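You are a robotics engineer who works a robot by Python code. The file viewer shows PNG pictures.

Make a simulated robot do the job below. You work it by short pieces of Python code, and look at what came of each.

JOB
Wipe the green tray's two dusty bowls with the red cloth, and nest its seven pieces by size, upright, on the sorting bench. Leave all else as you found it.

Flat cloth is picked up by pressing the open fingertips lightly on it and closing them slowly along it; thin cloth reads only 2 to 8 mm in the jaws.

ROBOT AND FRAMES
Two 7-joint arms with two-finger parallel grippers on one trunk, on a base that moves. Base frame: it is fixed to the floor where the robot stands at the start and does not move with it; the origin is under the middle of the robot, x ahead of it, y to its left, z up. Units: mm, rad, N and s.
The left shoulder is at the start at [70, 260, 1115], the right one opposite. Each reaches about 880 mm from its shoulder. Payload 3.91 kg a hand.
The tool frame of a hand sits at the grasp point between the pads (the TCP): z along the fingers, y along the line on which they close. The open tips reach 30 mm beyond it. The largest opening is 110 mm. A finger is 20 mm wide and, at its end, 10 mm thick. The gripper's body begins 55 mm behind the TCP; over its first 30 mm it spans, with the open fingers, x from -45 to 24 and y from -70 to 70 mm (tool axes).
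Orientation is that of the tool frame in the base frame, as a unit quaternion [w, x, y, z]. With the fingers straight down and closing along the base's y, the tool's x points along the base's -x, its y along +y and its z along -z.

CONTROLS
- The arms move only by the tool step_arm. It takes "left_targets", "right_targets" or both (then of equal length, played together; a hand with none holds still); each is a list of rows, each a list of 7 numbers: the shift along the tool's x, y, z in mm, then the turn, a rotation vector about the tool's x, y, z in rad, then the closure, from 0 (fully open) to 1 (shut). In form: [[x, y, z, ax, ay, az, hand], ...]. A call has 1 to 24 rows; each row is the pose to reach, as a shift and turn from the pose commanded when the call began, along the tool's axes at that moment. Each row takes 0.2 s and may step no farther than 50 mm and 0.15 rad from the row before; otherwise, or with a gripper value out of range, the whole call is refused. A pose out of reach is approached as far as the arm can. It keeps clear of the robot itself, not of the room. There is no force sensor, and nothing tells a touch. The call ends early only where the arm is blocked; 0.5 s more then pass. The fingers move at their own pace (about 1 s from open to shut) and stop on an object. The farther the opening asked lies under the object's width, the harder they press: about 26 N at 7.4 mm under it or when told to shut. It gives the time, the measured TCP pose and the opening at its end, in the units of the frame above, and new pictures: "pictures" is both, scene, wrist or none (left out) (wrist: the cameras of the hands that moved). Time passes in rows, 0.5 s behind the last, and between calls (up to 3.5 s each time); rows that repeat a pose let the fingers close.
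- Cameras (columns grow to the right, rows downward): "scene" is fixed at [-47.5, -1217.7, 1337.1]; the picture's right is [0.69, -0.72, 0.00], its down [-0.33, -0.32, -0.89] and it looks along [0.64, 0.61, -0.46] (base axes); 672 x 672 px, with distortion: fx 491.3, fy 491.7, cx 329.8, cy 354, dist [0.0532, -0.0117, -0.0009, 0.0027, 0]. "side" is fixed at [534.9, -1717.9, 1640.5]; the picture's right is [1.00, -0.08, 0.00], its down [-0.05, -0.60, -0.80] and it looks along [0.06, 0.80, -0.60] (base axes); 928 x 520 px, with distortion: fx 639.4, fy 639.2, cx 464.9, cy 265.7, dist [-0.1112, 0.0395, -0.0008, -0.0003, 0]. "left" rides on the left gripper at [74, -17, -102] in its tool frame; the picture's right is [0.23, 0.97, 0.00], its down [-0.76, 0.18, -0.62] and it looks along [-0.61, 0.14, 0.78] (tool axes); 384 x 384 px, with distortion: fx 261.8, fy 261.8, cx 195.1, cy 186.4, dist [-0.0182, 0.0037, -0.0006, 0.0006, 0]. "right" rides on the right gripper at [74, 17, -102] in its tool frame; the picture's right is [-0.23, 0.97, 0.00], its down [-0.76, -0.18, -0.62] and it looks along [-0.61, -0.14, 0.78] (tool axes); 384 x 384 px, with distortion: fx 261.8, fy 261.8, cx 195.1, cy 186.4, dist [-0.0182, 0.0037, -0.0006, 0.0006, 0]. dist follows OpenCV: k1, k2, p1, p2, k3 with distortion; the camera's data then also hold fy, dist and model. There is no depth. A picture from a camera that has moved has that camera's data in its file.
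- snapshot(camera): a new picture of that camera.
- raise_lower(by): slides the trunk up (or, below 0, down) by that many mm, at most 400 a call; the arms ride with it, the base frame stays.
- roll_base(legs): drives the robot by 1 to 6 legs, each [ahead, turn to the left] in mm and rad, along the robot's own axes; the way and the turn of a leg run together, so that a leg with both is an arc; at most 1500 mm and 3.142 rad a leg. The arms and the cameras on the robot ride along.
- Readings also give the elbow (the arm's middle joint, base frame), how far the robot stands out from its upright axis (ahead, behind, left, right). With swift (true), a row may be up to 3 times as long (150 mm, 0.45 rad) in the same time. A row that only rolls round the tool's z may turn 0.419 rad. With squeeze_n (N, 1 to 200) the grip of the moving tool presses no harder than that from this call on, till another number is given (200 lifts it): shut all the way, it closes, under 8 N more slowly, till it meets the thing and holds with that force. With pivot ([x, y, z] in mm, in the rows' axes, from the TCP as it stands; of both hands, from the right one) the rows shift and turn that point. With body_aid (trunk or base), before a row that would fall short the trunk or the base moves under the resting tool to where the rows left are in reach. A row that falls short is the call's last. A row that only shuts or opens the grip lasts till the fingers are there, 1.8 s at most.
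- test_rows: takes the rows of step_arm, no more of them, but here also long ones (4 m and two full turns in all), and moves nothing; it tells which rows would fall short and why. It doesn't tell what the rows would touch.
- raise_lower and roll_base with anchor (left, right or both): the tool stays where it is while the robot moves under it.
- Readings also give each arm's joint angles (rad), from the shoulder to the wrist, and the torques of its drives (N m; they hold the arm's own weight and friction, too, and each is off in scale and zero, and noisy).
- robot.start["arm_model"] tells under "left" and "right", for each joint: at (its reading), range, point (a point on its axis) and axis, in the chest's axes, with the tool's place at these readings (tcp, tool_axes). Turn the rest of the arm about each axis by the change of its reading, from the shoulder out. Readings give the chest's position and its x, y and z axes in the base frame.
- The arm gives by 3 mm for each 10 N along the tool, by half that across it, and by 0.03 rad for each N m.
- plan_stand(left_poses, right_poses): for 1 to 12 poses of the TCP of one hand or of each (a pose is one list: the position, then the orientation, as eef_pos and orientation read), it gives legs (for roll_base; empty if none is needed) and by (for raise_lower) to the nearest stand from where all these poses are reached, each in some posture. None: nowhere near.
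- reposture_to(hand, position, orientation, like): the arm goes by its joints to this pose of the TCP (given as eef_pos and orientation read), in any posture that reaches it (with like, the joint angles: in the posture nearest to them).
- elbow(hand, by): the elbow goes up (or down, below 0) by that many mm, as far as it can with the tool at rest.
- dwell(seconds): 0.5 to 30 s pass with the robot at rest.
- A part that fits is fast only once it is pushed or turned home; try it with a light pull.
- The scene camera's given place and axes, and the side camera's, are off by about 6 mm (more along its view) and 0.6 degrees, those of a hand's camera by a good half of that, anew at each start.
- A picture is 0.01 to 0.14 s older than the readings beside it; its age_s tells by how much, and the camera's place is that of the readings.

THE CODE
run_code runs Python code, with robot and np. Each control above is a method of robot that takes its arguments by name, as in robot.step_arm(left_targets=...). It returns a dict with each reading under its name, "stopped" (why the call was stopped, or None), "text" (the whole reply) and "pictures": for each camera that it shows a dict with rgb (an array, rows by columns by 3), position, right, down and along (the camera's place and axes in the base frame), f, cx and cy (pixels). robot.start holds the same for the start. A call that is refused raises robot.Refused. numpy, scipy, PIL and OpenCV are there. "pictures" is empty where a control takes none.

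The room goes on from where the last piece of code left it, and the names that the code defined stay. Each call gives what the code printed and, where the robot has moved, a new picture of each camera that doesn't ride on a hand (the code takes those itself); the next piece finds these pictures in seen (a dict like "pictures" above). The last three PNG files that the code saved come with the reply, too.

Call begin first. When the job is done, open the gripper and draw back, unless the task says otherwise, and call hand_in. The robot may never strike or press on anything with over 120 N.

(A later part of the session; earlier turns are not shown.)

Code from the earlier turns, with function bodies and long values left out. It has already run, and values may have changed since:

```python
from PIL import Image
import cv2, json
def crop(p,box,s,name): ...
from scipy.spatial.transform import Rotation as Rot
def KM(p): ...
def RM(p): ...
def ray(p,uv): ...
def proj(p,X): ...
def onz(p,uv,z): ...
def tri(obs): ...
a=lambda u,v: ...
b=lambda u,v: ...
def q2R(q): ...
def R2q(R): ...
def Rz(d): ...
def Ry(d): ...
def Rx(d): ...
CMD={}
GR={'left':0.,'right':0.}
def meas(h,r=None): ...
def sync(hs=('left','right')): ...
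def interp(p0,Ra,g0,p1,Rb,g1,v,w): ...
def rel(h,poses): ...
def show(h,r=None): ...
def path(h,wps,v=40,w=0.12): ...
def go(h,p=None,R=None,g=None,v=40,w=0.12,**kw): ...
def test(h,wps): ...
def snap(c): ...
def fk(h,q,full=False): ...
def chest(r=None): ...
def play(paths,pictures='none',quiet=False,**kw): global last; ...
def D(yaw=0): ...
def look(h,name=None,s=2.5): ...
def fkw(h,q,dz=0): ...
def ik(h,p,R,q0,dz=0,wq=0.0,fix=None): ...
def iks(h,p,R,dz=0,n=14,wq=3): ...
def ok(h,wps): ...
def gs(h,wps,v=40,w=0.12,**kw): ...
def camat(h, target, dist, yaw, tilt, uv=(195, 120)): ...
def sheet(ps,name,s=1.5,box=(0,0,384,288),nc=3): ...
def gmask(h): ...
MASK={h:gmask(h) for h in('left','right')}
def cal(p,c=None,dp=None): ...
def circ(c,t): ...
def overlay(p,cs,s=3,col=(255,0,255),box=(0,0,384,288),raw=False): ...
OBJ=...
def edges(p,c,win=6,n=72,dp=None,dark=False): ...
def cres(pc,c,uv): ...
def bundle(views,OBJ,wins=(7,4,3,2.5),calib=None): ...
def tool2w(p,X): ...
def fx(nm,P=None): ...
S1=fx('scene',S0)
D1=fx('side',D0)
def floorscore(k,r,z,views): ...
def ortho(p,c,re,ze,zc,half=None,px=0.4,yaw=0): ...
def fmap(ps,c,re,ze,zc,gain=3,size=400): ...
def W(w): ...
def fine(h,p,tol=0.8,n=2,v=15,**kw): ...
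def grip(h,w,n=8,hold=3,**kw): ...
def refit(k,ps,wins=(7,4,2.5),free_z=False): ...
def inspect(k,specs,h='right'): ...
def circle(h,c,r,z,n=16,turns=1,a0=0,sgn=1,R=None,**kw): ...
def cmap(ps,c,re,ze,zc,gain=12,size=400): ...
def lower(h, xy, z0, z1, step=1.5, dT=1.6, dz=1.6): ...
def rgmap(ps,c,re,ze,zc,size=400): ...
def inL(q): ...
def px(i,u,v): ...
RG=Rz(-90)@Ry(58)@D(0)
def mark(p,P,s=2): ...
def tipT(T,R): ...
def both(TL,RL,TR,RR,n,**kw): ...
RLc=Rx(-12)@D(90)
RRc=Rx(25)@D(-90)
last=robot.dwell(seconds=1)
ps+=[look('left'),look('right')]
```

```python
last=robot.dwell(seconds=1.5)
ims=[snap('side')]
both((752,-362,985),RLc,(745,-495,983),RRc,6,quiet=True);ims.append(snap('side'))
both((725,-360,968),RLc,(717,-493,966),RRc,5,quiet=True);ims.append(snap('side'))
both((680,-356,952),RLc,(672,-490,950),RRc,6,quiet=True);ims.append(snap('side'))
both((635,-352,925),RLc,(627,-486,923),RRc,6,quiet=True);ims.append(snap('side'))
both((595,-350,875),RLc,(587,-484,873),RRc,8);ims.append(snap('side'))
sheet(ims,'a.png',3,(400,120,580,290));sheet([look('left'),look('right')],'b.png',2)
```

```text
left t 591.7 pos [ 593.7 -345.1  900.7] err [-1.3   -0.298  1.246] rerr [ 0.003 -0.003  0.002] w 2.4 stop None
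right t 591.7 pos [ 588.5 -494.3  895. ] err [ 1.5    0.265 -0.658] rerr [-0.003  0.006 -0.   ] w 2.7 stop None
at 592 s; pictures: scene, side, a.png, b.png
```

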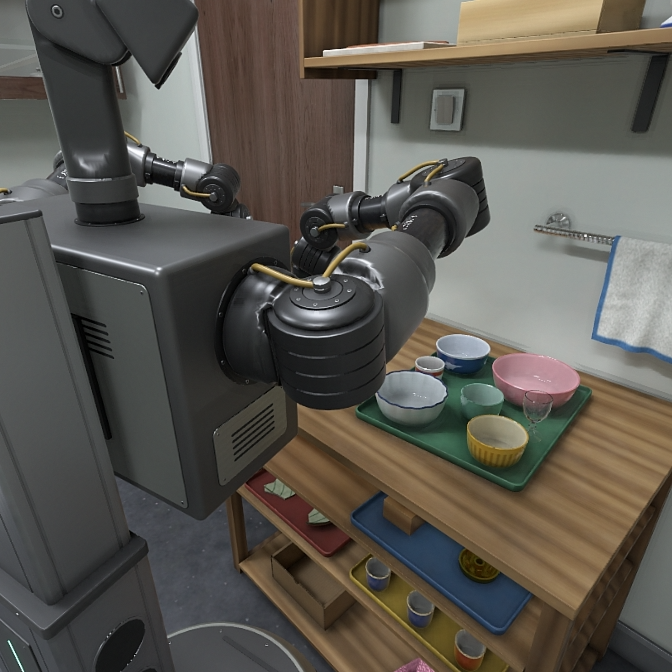

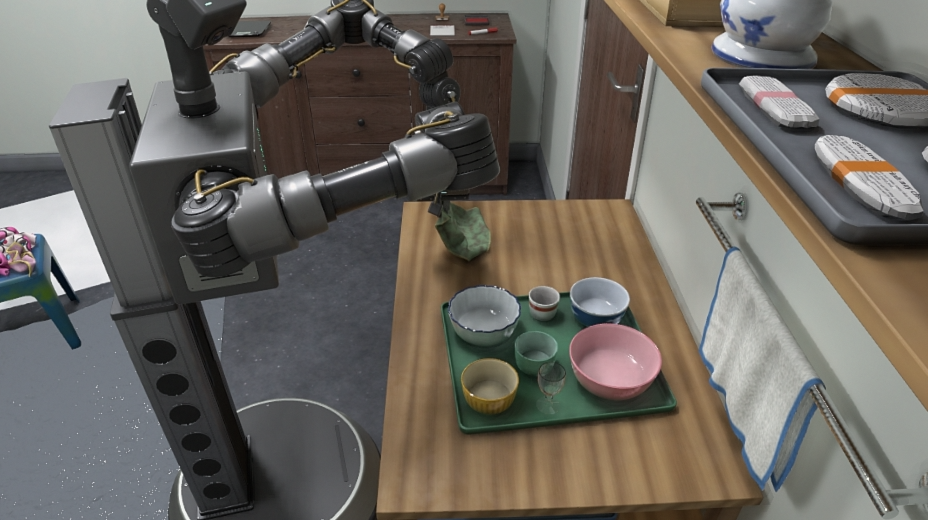

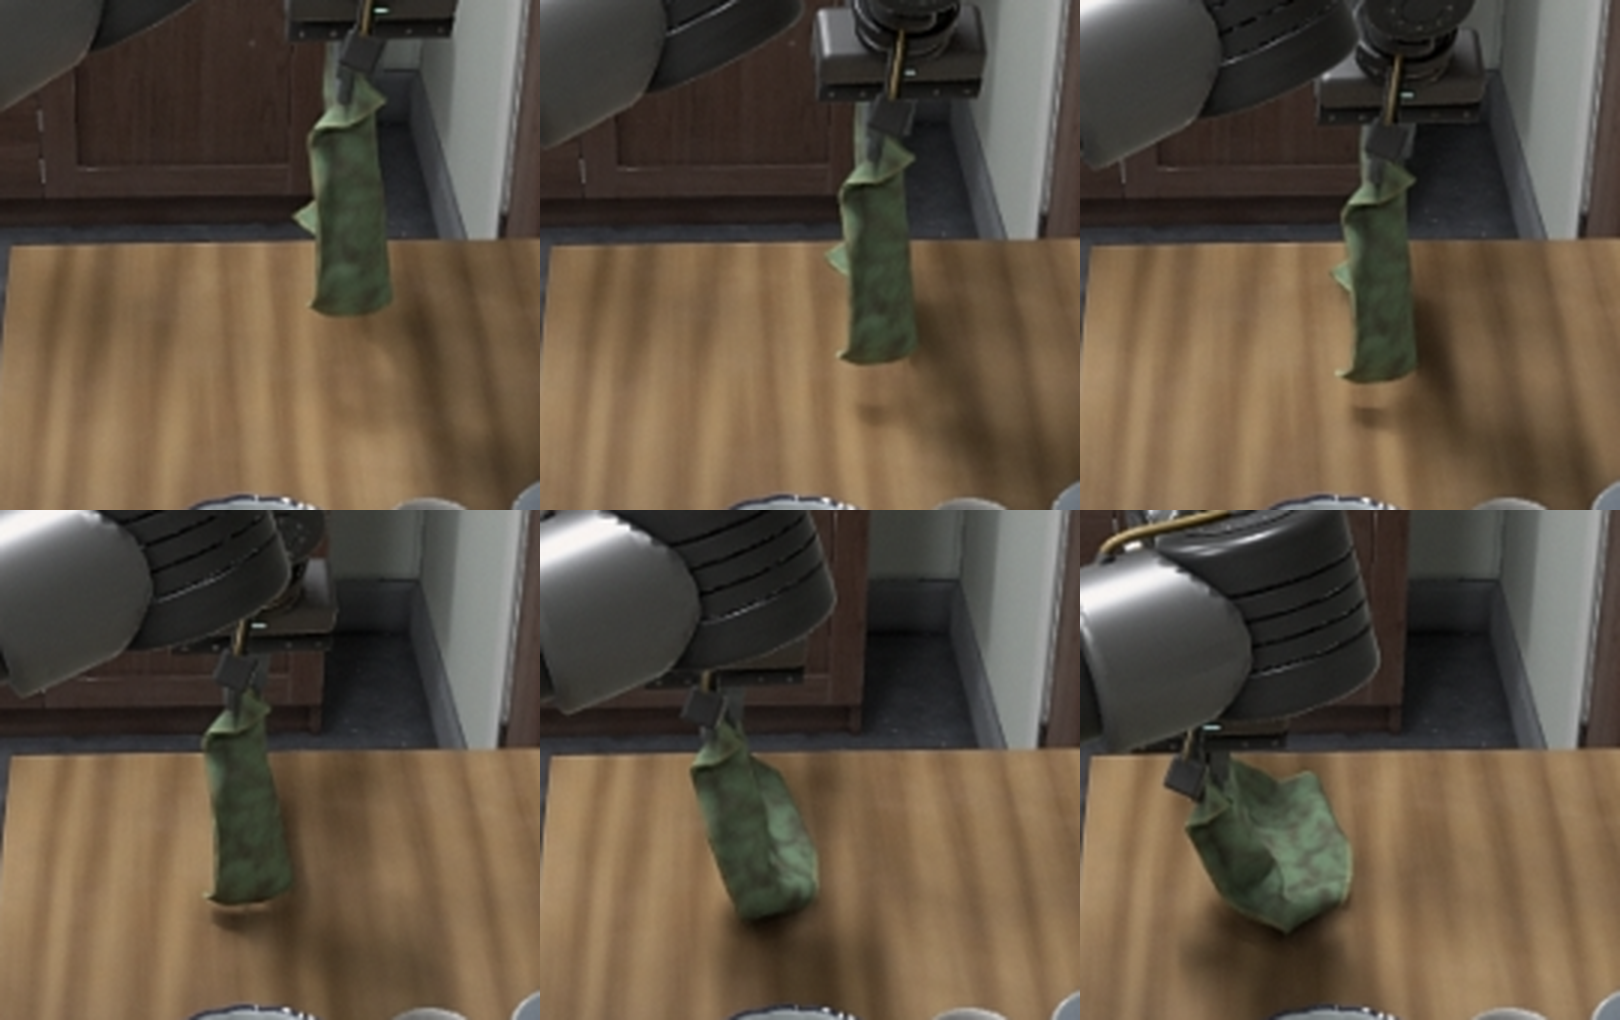

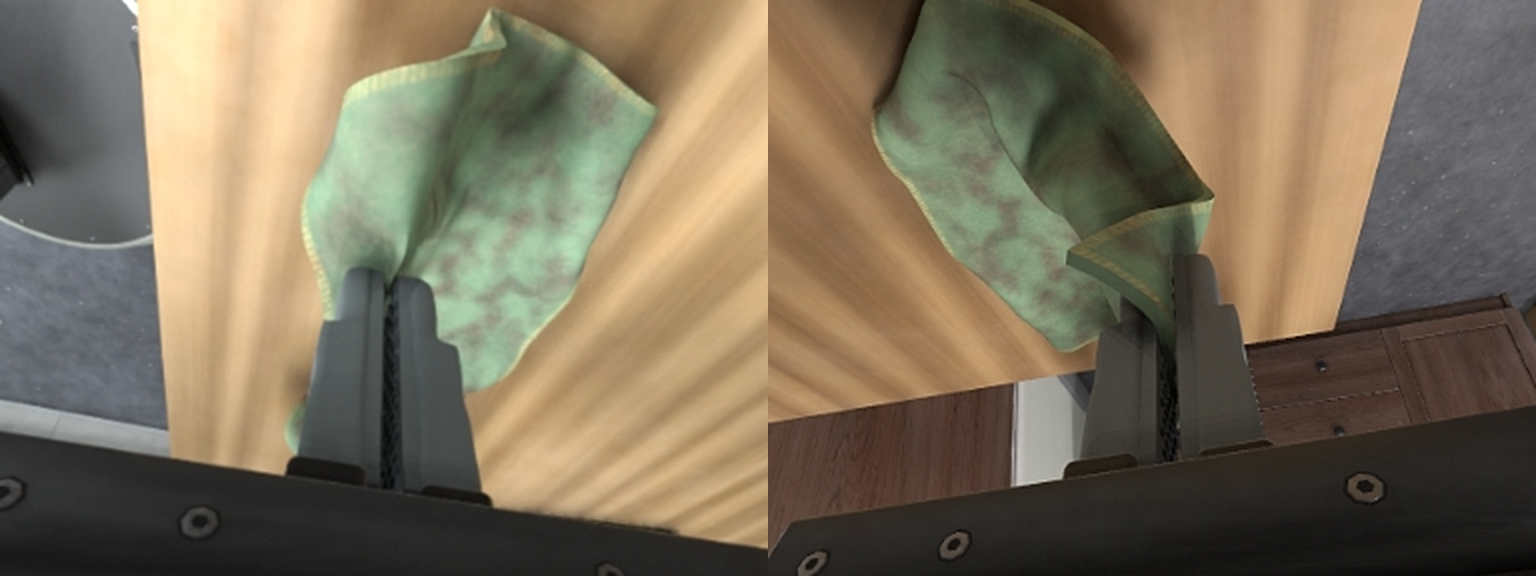

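```python
both((575,-349,825),RLc,(566,-484,823),RRc,6,quiet=True)
both((562,-348,776),RLc,(552,-484,778),RRc,8)
P={h:[(CMD[h][0],CMD[h][1],g) for g in np.linspace(1,W(30),5)]+[(CMD[h][0],CMD[h][1],W(30))]*2 for h in CMD};play(P)
both((555,-335,860),RLc,(545,-505,860),RRc,10)
gs('right',[((560,-700,1000),D(-70),0)])
p,R=camat('left',(650,-405,765),400,0,20,uv=(195,105));gs('left',[((580,-350,950),D(45)),(p,R,0)]);pb=look('left')
sheet([mark(pb,[(760,-530,761),(521,-512,761),(537,-274,761),(776,-293,761)])],'a.png',1.3,(0,0,768,576))
```

```text
left t 595.5 pos [ 560.4 -342.8  801.5] err [-1.6    0.002  1.046] rerr [ 0.004 -0.001  0.   ] w 2.4 stop None
right t 595.5 pos [ 553.6 -495.2  800.3] err [ 1.6   -0.635 -0.358] rerr [-0.002  0.004  0.002] w 2.7 stop None
left t 597.6 pos [ 559.6 -342.7  801.3] err [-2.4    0.102  0.846] rerr [0.002 0.    0.   ] w 29.7 stop None
right t 597.6 pos [ 553.4 -495.4  799.9] err [ 1.4   -0.835 -0.758] rerr [-0.003  0.005  0.003] w 30.2 stop None
left t 600.1 pos [ 554.8 -330.3  884.8] err [-0.2   -0.498  0.346] rerr [0.002 0.    0.   ] w 29.7 stop None
right t 600.1 pos [ 545.8 -514.6  883.2] err [0.8   0.965 0.542] rerr [-0.003  0.005  0.003] w 30.2 stop None
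right t 601.8 pos [ 561.6 -698.1  998. ] err [ 1.6  1.9 -2. ] rerr [-0.004 -0.002 -0.004] w 109.8 stop None
left t 605.3 pos [ 622.6 -391.4 1044. ] err [ 0.798 -1.565  1.506] rerr [ 0.002 -0.001 -0.002] w 110.1 stop None
at 605 s; pictures: scene, side, a.png
```

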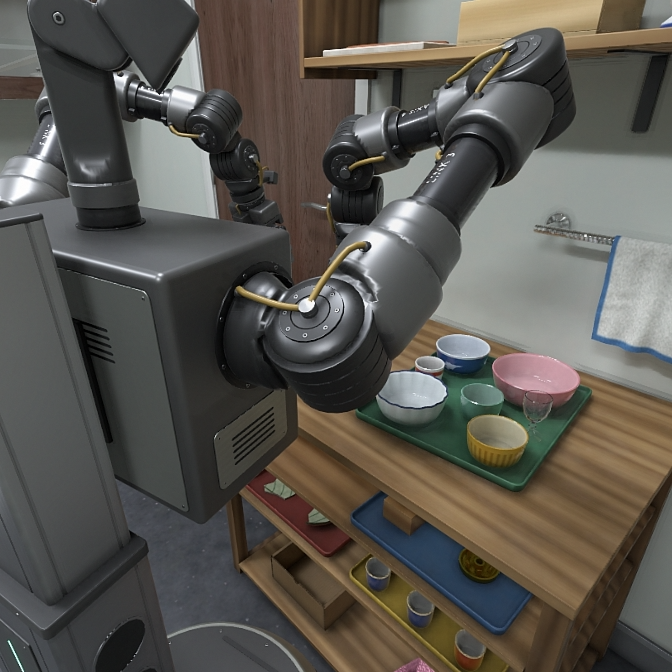

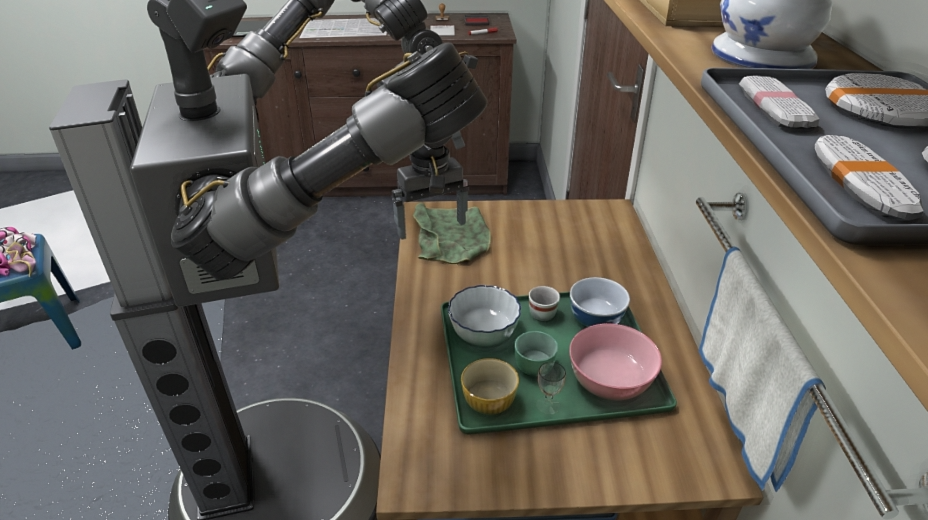

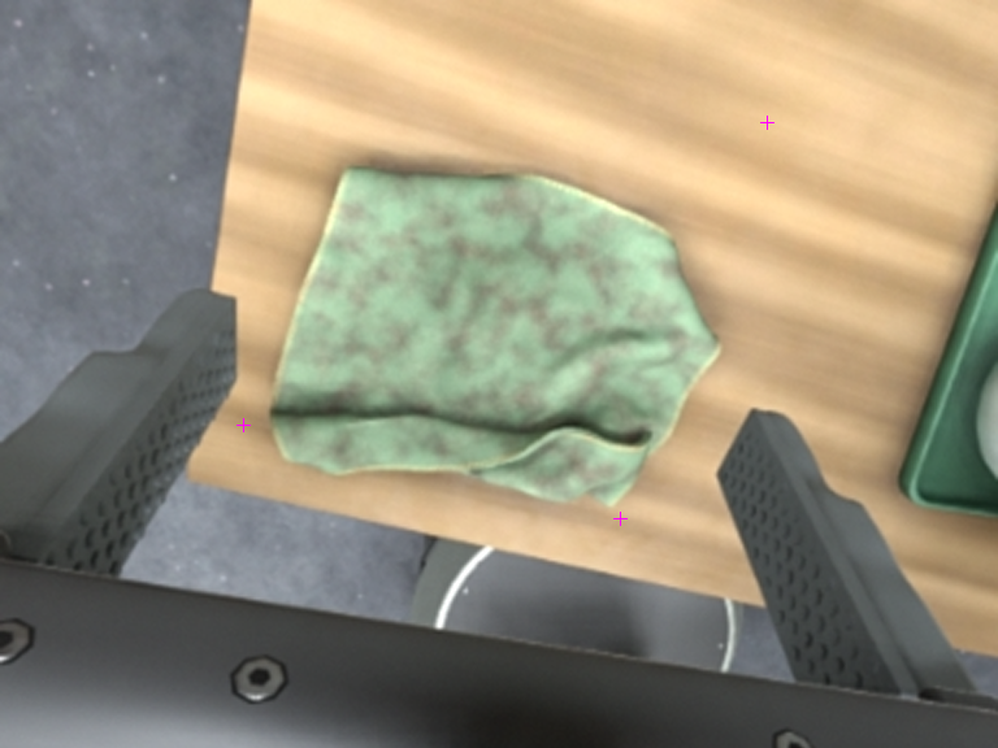

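```python
def clothstat(p):
    im=p['rgb'].astype(int);m=((im[...,1]>im[...,0]-4)&(im[...,1]>im[...,2]+6)).astype(np.uint8)*MASK[p['hand']]
    m=cv2.morphologyEx(m,cv2.MORPH_CLOSE,np.ones((5,5),np.uint8))
    cs,_=cv2.findContours(m,cv2.RETR_EXTERNAL,cv2.CHAIN_APPROX_NONE);c_=max(cs,key=cv2.contourArea)
    X=onz(cal(p),c_[:,0].astype(float),765)[:,:2].astype(np.float32);M=cv2.moments(X)
    print('centroid',M['m10']/M['m00'],M['m01']/M['m00'],'area',M['m00'],X.min(0),X.max(0))
clothstat(pb)
gs('left',[((672,-400,860),D(-4),0),((672,-400,802),None)],v=20)
for z in np.arange(798,789,-1.5):
    go('left',(672,-400,z),quiet=True);p,R=meas('left');print(z,p,round(p[2]-z,1),last['left_joint torques'])
    if p[2]-z>2.2: break
go('left',(715,-400,z),v=5);go('left',(715,-400,860),v=15)
p,R=camat('left',(650,-405,765),400,0,20,uv=(195,105));gs('left',[(p,R,0)]);pb=look('left');clothstat(pb)
sheet([mark(pb,[(760,-530,761),(521,-512,761),(537,-274,761),(776,-293,761)])],'a.png',1.3,(0,0,768,576))
```

```text
centroid 611.1788585750438 -409.7439450848807 area 36893.84154519439 [ 518.236 -539.085] [ 705.768 -290.388]
left t 608.4 pos [ 669.8 -398.   803.7] err [-2.2  2.   1.7] rerr [ 0.006 -0.    -0.   ] w 110.1 stop None
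798.0 [ 669.7 -398.   798.5] 0.5 [23.8, 0.24, 3.65, -2.42, 0.03, 0.29, 0.15]
796.5 [ 671.  -400.6  797.6] 1.1 [24.16, 0.79, 3.91, -2.73, -0.06, 0.3, 0.06]
795.0 [ 672.4 -399.9  797.2] 2.2 [23.17, 0.28, 3.65, -2.65, 0.06, 0.38, 0.07]
left t 612.2 pos [ 715.1 -400.5  794.9] err [ 0.1 -0.5 -0.1] rerr [ 0.008 -0.     0.002] w 110.1 stop None
left t 613.5 pos [ 713.4 -399.3  859.4] err [-1.6  0.7 -0.6] rerr [ 0.006 -0.002 -0.   ] w 110.1 stop None
left t 615.4 pos [ 622.3 -390.  1043.4] err [ 0.498 -0.165  0.906] rerr [-0.002 -0.001 -0.   ] w 110.1 stop None
centroid 639.8802061230847 -405.75077417259587 area 38439.87868795358 [ 540.256 -536.74 ] [ 734.907 -277.93 ]
at 615 s; pictures: scene, side, a.png
```

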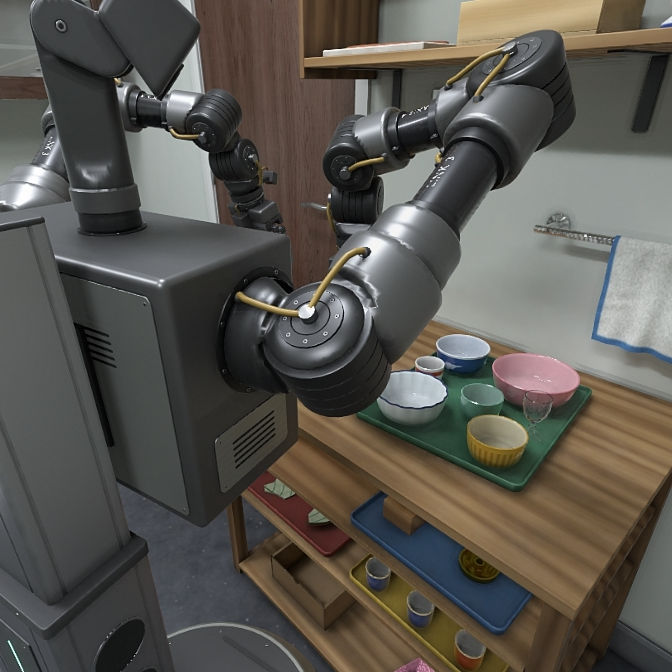

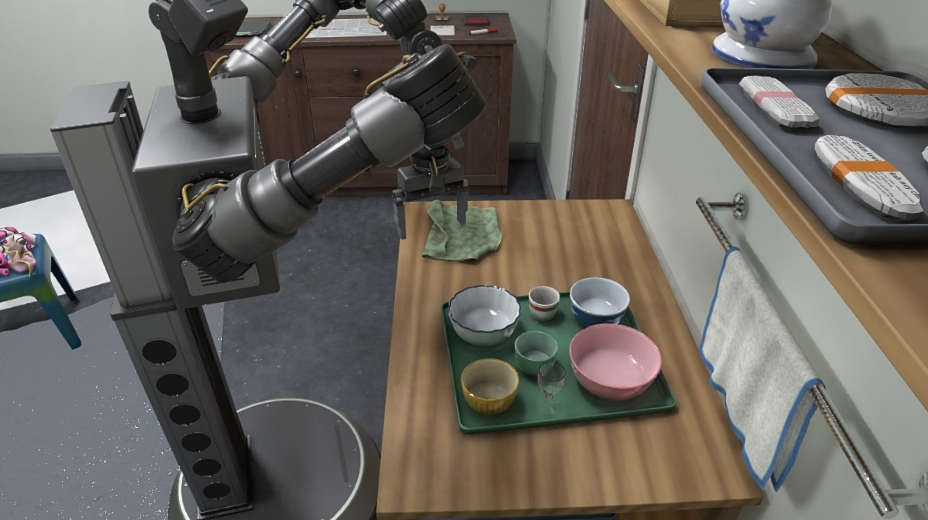

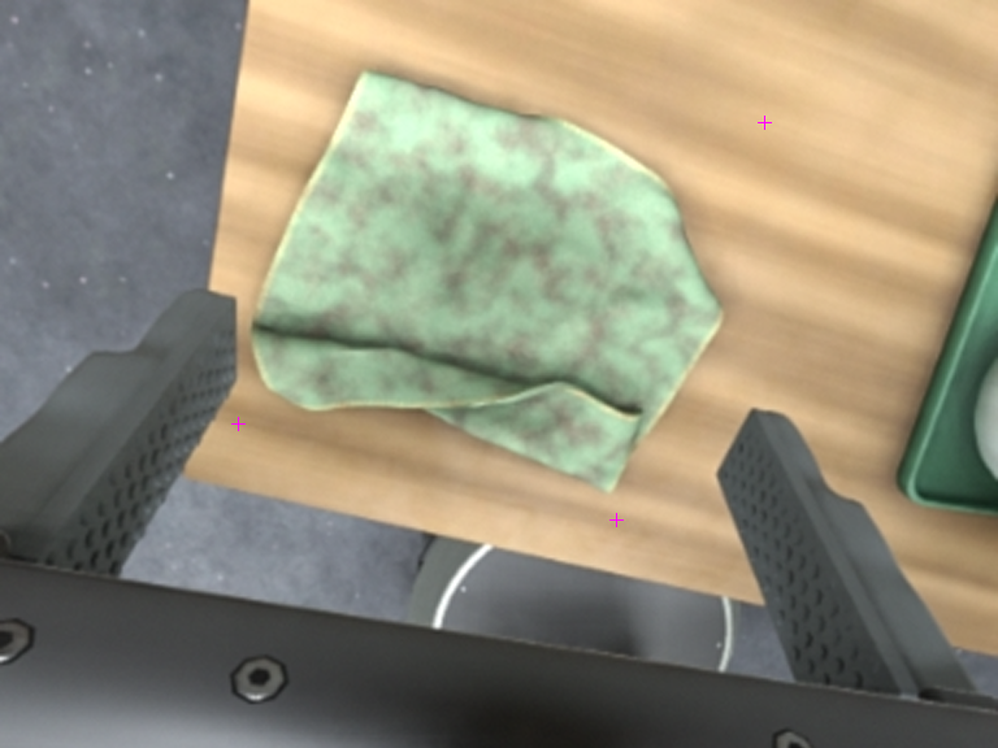

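```python
ps=[]
for h,wps in[('left',[((480,-200,1050),D(0)),((330,-80,1050),Rz(10)@Ry(40)@D(0))]),('left',[((330,-80,1050),Rz(-40)@Ry(40)@D(0))]),
             ('right',[((560,-1050,1020),D(-20)),((420,-1230,1020),Rz(-10)@Ry(35)@D(0))]),('right',[((420,-1230,1020),Rz(35)@Ry(35)@D(0))])]:
    if ok(h,wps): play({h:path(h,wps)},quiet=True);ps.append(np.ascontiguousarray(snap(h)['rgb'][:260][::-1,::-1]))
sheet(ps,'a.png',2,(0,0,384,260),2)
```

```text
left hand would fall short: row 2 (row 2: joint 3, 5 at its end (1 is at the shoulder); short by 136.0 mm and 0.506 rad; another posture of the arm reaches the last pose; with body_aid the robot looks for a place from which the rows are in reach)
left hand would fall short: row 1 (row 1: joint 3, 5 at its end (1 is at the shoulder); short by 141.0 mm and 0.401 rad; another posture of the arm reaches the last pose; with body_aid the robot looks for a place from which the rows are in reach)
right hand would fall short: row 2 (row 2: joint 3, 5 at its end (1 is at the shoulder); short by 209.0 mm and 0.593 rad; another posture of the arm reaches the last pose; with body_aid the robot looks for a place from which the rows are in reach)
right hand would fall short: row 1 (row 1: joint 3, 5 at its end (1 is at the shoulder); short by 185.0 mm and 0.646 rad; another posture of the arm reaches the last pose; with body_aid the robot looks for a place from which the rows are in reach)
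Traceback (most recent call last):
  File "code68", line 6, in <module>
    sheet(ps,'a.png',2,(0,0,384,260),2)
    ~~~~~^^^^^^^^^^^^^^^^^^^^^^^^^^^^^^
  File "code18", line 11, in sheet
    w,hh=int(ims[0].width*s),int(ims[0].height*s)
             ~~~^^^
IndexError: list index out of range
at 615 s; pictures: scene, side
```

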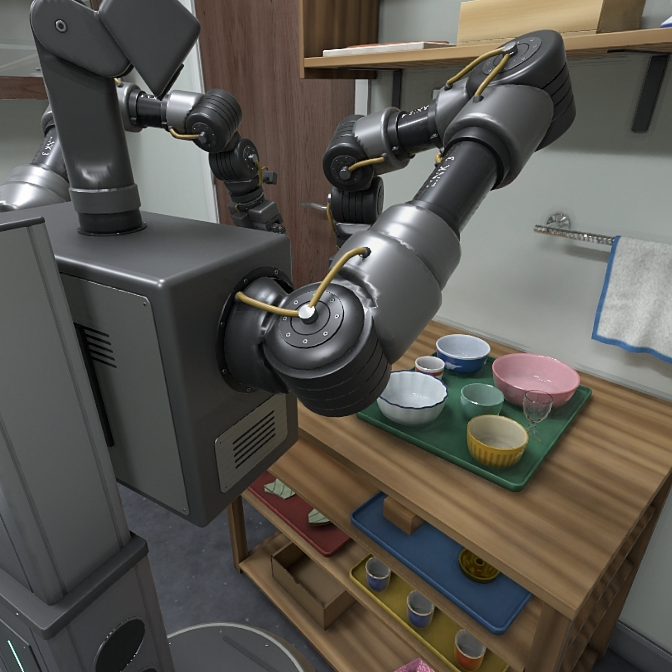

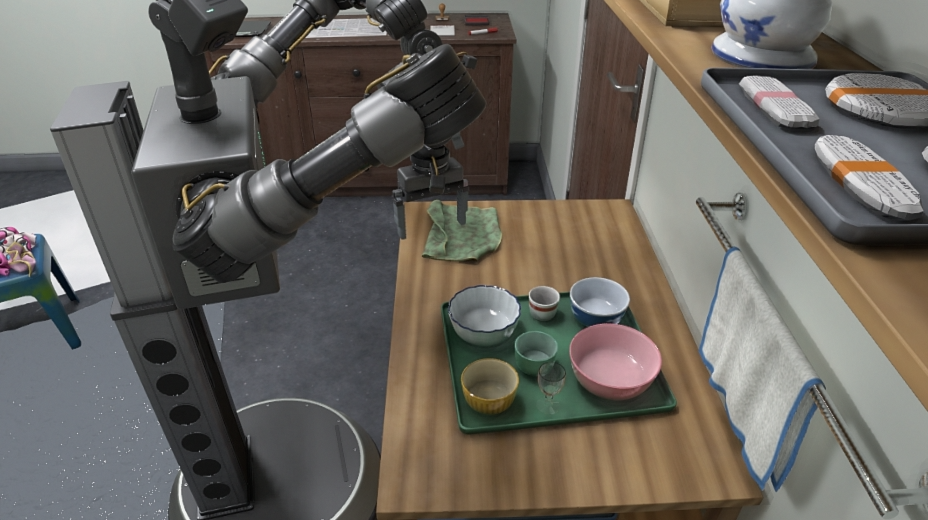

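```python
ps=[]
for h,P in[('left',(500,-260,1000)),('right',(600,-1100,1000))]:
    gs(h,[((P[0]+40,P[1],P[2]),D(0))],quiet=True)
    for yw in((0,-35) if h=='left' else (10,45)):
        for tl in(35,28,20,12):
            R=Rz(yw)@Ry(tl)@D(0)
            r=robot.test_rows(**{h+'_targets':rel(h,[(np.array(P,float),R,0)])})
            if 'every row' in r['text']:
                go(h,P,R,quiet=True);ps.append(np.ascontiguousarray(snap(h)['rgb'][:260][::-1,::-1]));print(h,yw,tl);break
    go(h,(P[0]+20,P[1],P[2]),D(0),quiet=True)
sheet(ps,'a.png',2,(0,0,384,260),2)
```

```text
left 0 35
left -35 35
at 626 s; pictures: scene, side, a.png
```

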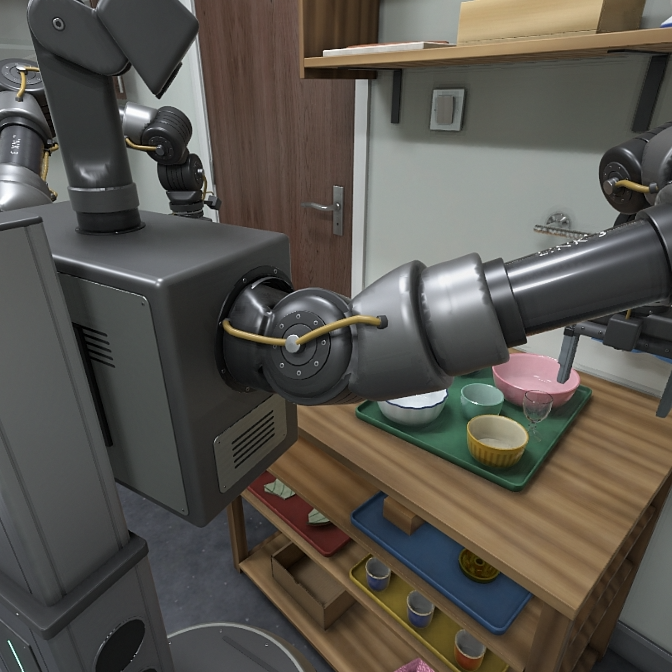

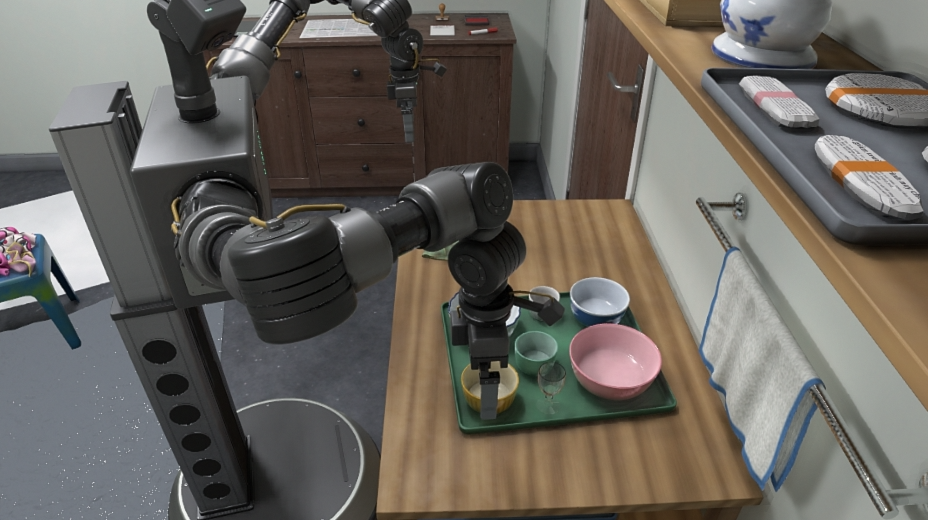

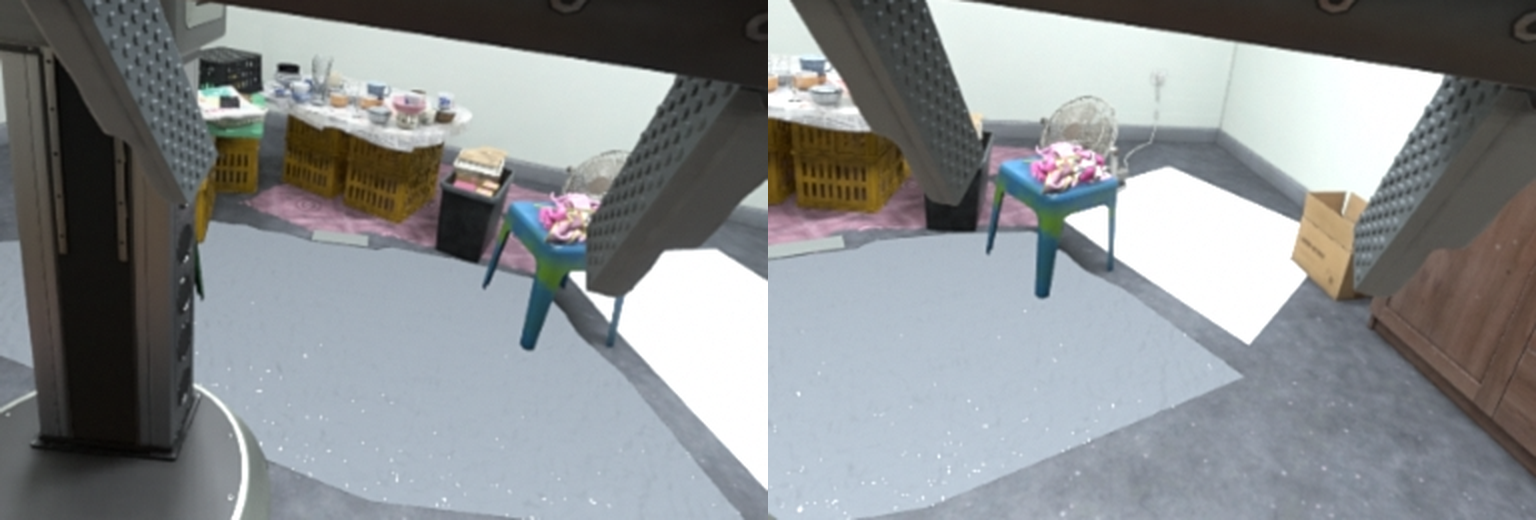

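```python
print(last['right_joint angles'],last['right_elbow'],last['left_joint angles'],last['chest position'])
print('towel',tri([(S1,(592,338)),(D1,(700,348))]),'rail',tri([(S1,(535,229)),(D1,(699,201))]))
gs('right',[((620,-950,1000),D(-20))])
last=robot.roll_base(legs=[[0,0.38]]);sync();print(last['text'])
NEST=np.array([840.,-560.])
def pinchpose(c,az,z,tilt=13,r=80.5):
    e=np.array([np.cos(np.radians(az)),np.sin(np.radians(az)),0])
    R=Rot.from_rotvec(np.cross([0,0,1],e)*np.radians(tilt)).as_matrix()@D(az+90)
    return np.array([c[0],c[1],z])+e*r,R
p1,RP=pinchpose(OBJ['pink'],-105,823);p2,_=pinchpose(NEST,-105,818);print(p1,p2,RP)
print(ok('right',[(p1+[0,0,100],RP),(p1,RP),(p1+[0,0,90],RP),(p2+[0,0,90],RP),(p2,RP)]))
for k in['white','blue','yellow','green','cup','glass']:
    c=OBJ[k];print(k,ok('right',[((c[0],c[1],940),D(-30)),((c[0],c[1],825),None),((c[0],c[1],980),None),((*NEST,980),None),((*NEST,830),None)]))
```

```text
[2.642, 1.11, -2.531, 1.991, -1.459, 0.391, -0.677] [419.7, -1235.2, 1274.8] [2.363, 0.749, -2.283, 2.011, -1.208, 0.421, -0.634] [125.1, -693.1, 1123.4]
towel (array([1005.585, -966.836,  875.862]), [3.0, 3.0]) rail (array([1020.768, -801.422, 1071.133]), [0.9, 0.9])
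right t 627.8 pos [ 621.  -943.8  999.5] err [ 1.   6.2 -0.5] rerr [-0.002  0.002  0.001] w 109.8 stop None
time: 629.7
left_eef_pos: [334.2, -145.1, 1002.1]
left_orientation: [-0.005, 0.982, 0.187, 0.017]
left_gripper_width: 110.1
left_joint angles: [2.363, 0.75, -2.279, 2.016, -1.208, 0.415, -0.628]
left_joint torques: [15.27, -5.51, 4.36, -3.43, 0.09, 0.38, 0.1]
left_elbow: [92.3, -111.0, 1316.8]
right_eef_pos: [678.8, -742.7, 999.4]
right_orientation: [0.002, 1.0, 0.016, -0.001]
right_gripper_width: 109.8
right_joint angles: [2.41, 0.813, -2.283, 2.143, -1.237, 0.433, 0.18]
right_joint torques: [16.76, -8.05, 6.24, -2.73, -0.09, -0.29, 0.14]
right_elbow: [637.0, -975.3, 1315.8]
trunk travel left (down, up): [-635.0, 305.0]
robot x, y, heading: [124.5, -694.3, 0.583]
stands out: [573.0, 284.0, 582.0, 598.0]
chest position: [124.1, -690.9, 1124.7]
chest axes: [[0.8346, 0.5509, -0.0002], [-0.5509, 0.8346, -0.0007], [-0.0002, 0.0007, 1.0]]
[ 855.402 -991.701  823.   ] [ 819.165 -637.757  818.   ] [[ 0.966 -0.252  0.058]
 [-0.259 -0.941  0.217]
 [ 0.    -0.225 -0.974]]
True
white True
blue True
right hand would fall short: row 1, 2, 3, 4 (row 1: joint 3, 5 at its end (1 is at the shoulder); short by 59.0 mm and 0.14 rad; another posture of the arm reaches the last pose; with body_aid the robot looks for a place from which the rows are in reach)
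yellow False
green True
cup True
right hand would fall short: row 1, 2, 3, 4 (row 1: joint 3, 5 at its end (1 is at the shoulder); short by 63.0 mm and 0.14 rad; another posture of the arm reaches the last pose; with body_aid the robot looks for a place from which the rows are in reach)
glass False
at 630 s; pictures: scene, side
```

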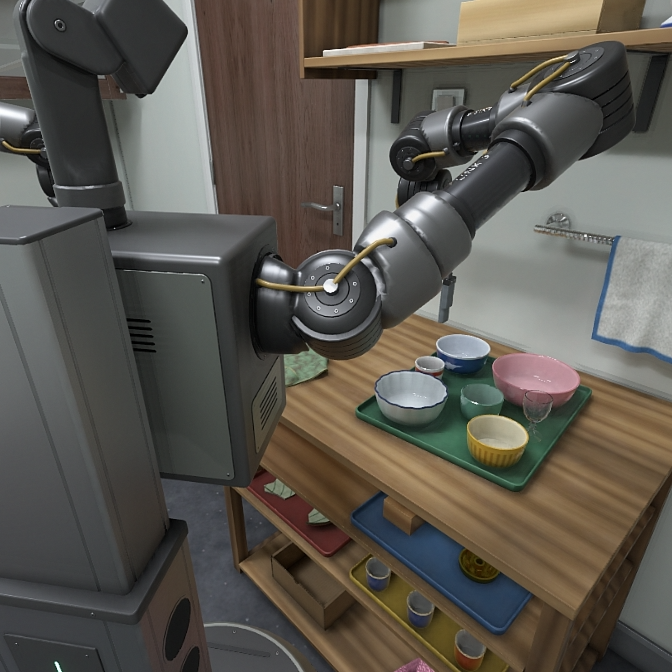

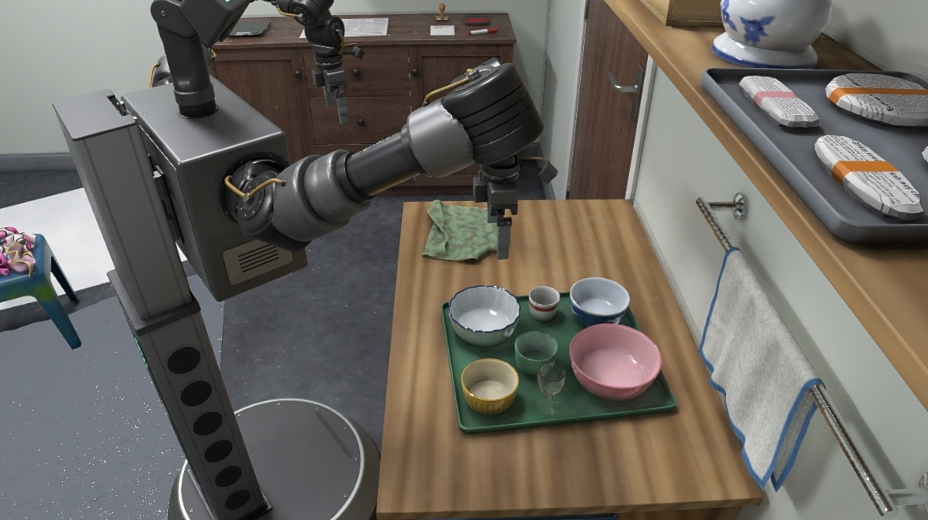

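```python
gs('right',[(p1+[0,0,110],RP,W(32))]);pa=look('right')
zt=RP[:,2]
go('right',p1-zt*45,v=15,quiet=True);pb=look('right');fine('right',p1,tol=1.6,v=8)
grip('right',0,10,3);pc_=look('right')
go('right',CMD['right'][0]+[0,0,14],v=4);pd=look('right')
sheet([overlay(p,[OBJ['pink']],1) for p in(pa,pb,pc_)]+[pd],'a.png',2,nc=2);print(last['right_joint torques'])
```

```text
right t 631.9 pos [ 854.  -994.   930.8] err [-1.402 -2.299 -2.2  ] rerr [ 0.     0.006 -0.   ] w 32.0 stop None
right t 636.3 pos [ 854.3 -991.4  823.8] err [-0.463 -1.538  0.88 ] rerr [-0.002  0.004 -0.   ] w 32.0 stop None
right t 644.7 pos [ 854.6 -991.4  824. ] err [-0.163 -1.538  1.08 ] rerr [ 0.01   0.003 -0.006] w 6.4 stop None
right t 646.3 pos [ 856.  -993.2  835.6] err [ 1.237 -3.338 -1.32 ] rerr [-0.005 -0.     0.003] w 5.5 stop None
[15.16, -9.36, 9.12, -1.21, 0.67, 0.19, 0.13]
at 646 s; pictures: scene, side, a.png
```

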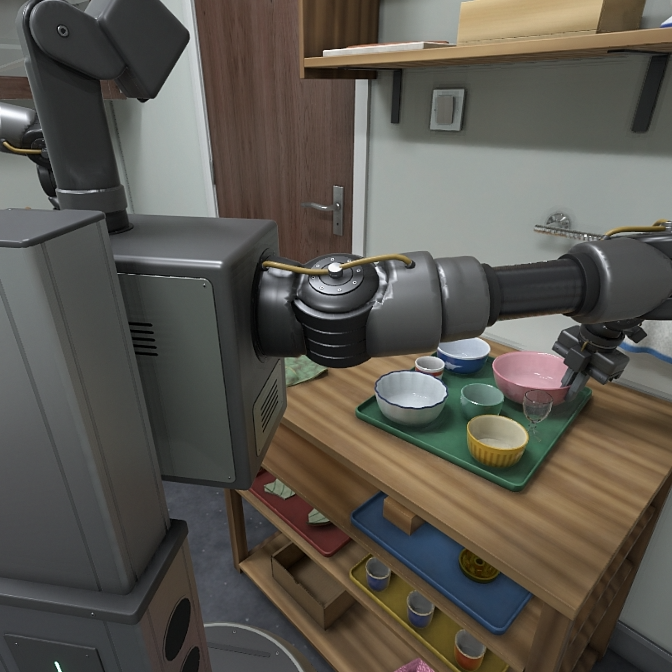

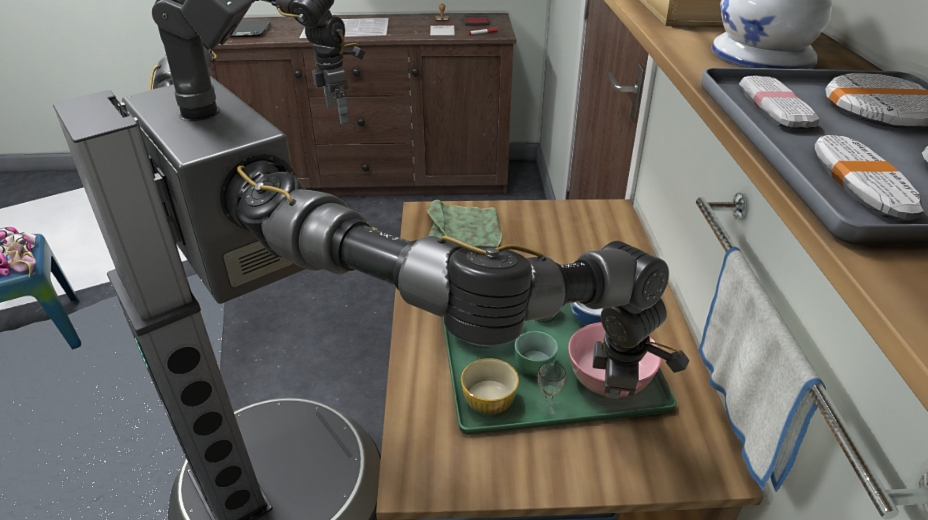

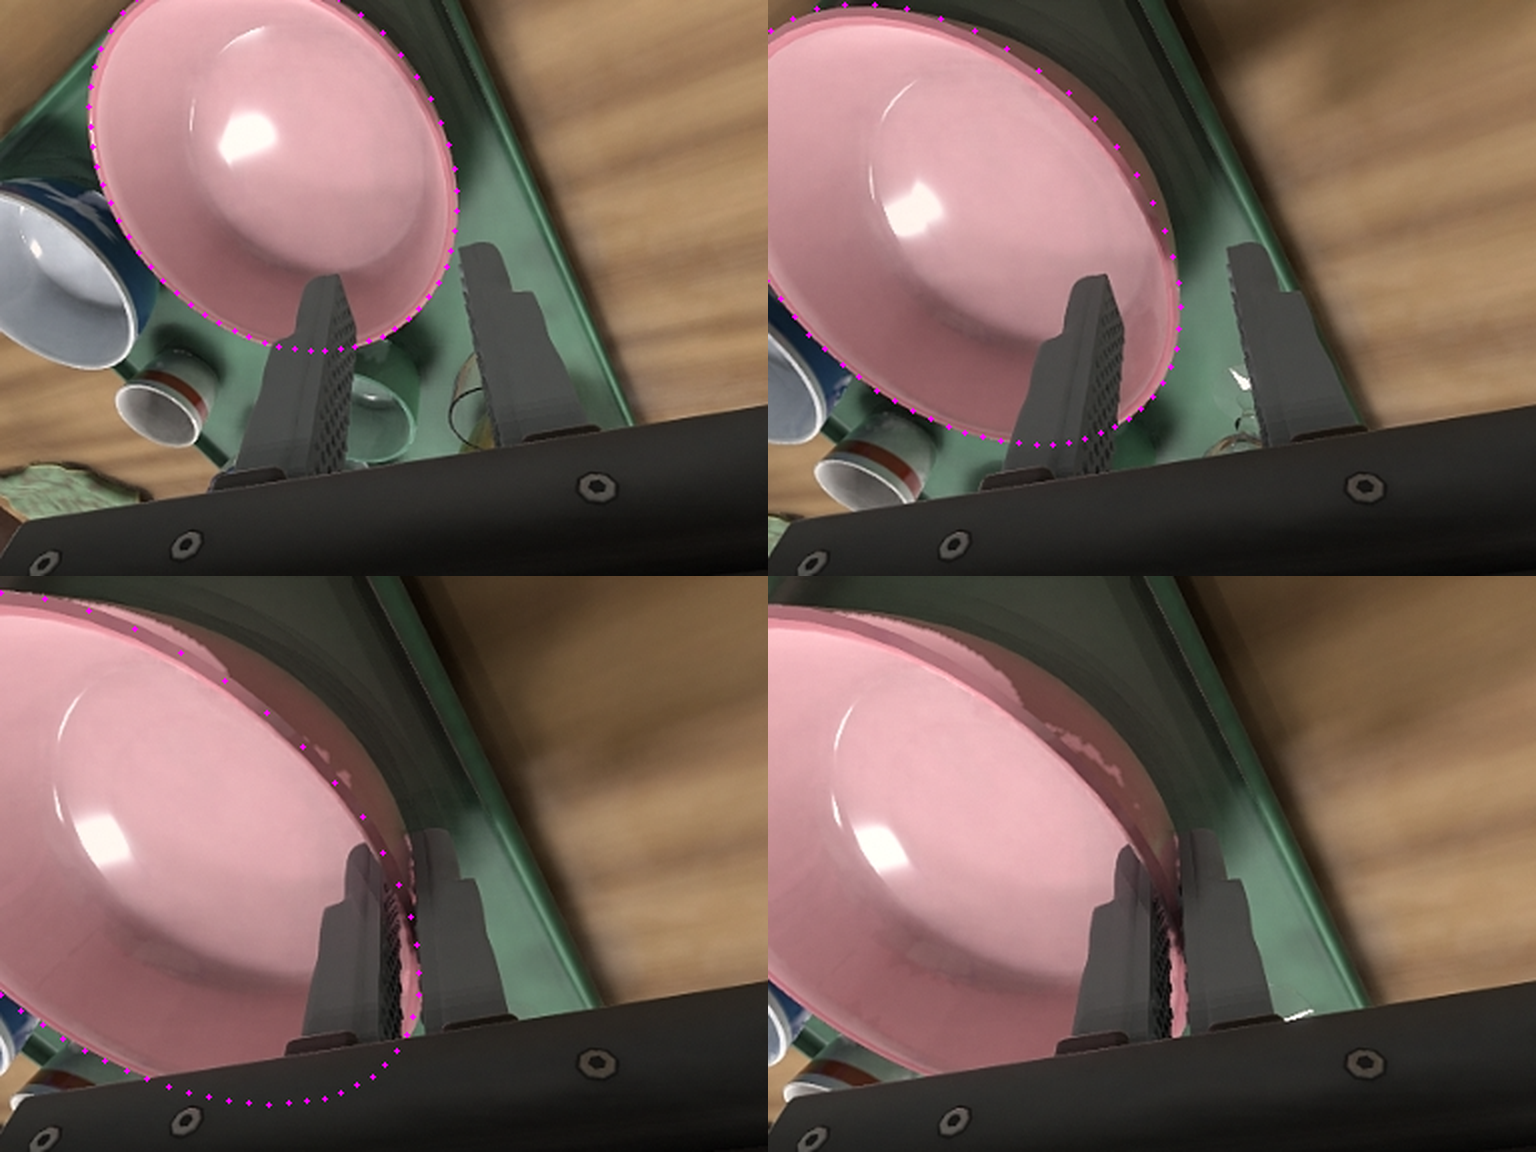

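```python
go('right',CMD['right'][0]+[0,0,26],v=5);pd=look('right');sd=fx('side',snap('side'));sc=fx('scene',snap('scene'))
def circ3(x,r,t):
    R=Rot.from_rotvec([x[3],x[4],0]).as_matrix()
    return x[:3]+np.c_[r*np.cos(t),r*np.sin(t),0*t]@R.T
def ov3(p,x,r,s,box):
    im=cv2.resize(p['rgb'],None,fx=s,fy=s,interpolation=cv2.INTER_CUBIC)
    for u in proj(cal(p),circ3(np.array(x,float),r,np.linspace(0,6.28,70))):
        if np.abs(u).max()<3000: cv2.circle(im,(int((u[0]+.5)*s),int((u[1]+.5)*s)),1,(0,255,255),-1)
    return im[box[1]*s:box[3]*s,box[0]*s:box[2]*s]
x0=[877,-916,857,-0.07,0.02]
Image.fromarray(ov3(pd,x0,82.3,3,(0,0,260,280))).save('a.png');Image.fromarray(ov3(sd,x0,82.3,7,(555,295,685,405))).save('b.png');Image.fromarray(ov3(sc,x0,82.3,7,(480,320,610,420))).save('c.png')
```

```text
right t 647.9 pos [ 856.3 -992.8  862. ] err [ 1.537 -2.938 -0.92 ] rerr [-0.002  0.004 -0.   ] w 5.6 stop None
at 648 s; pictures: scene, side, a.png, b.png, c.png
```

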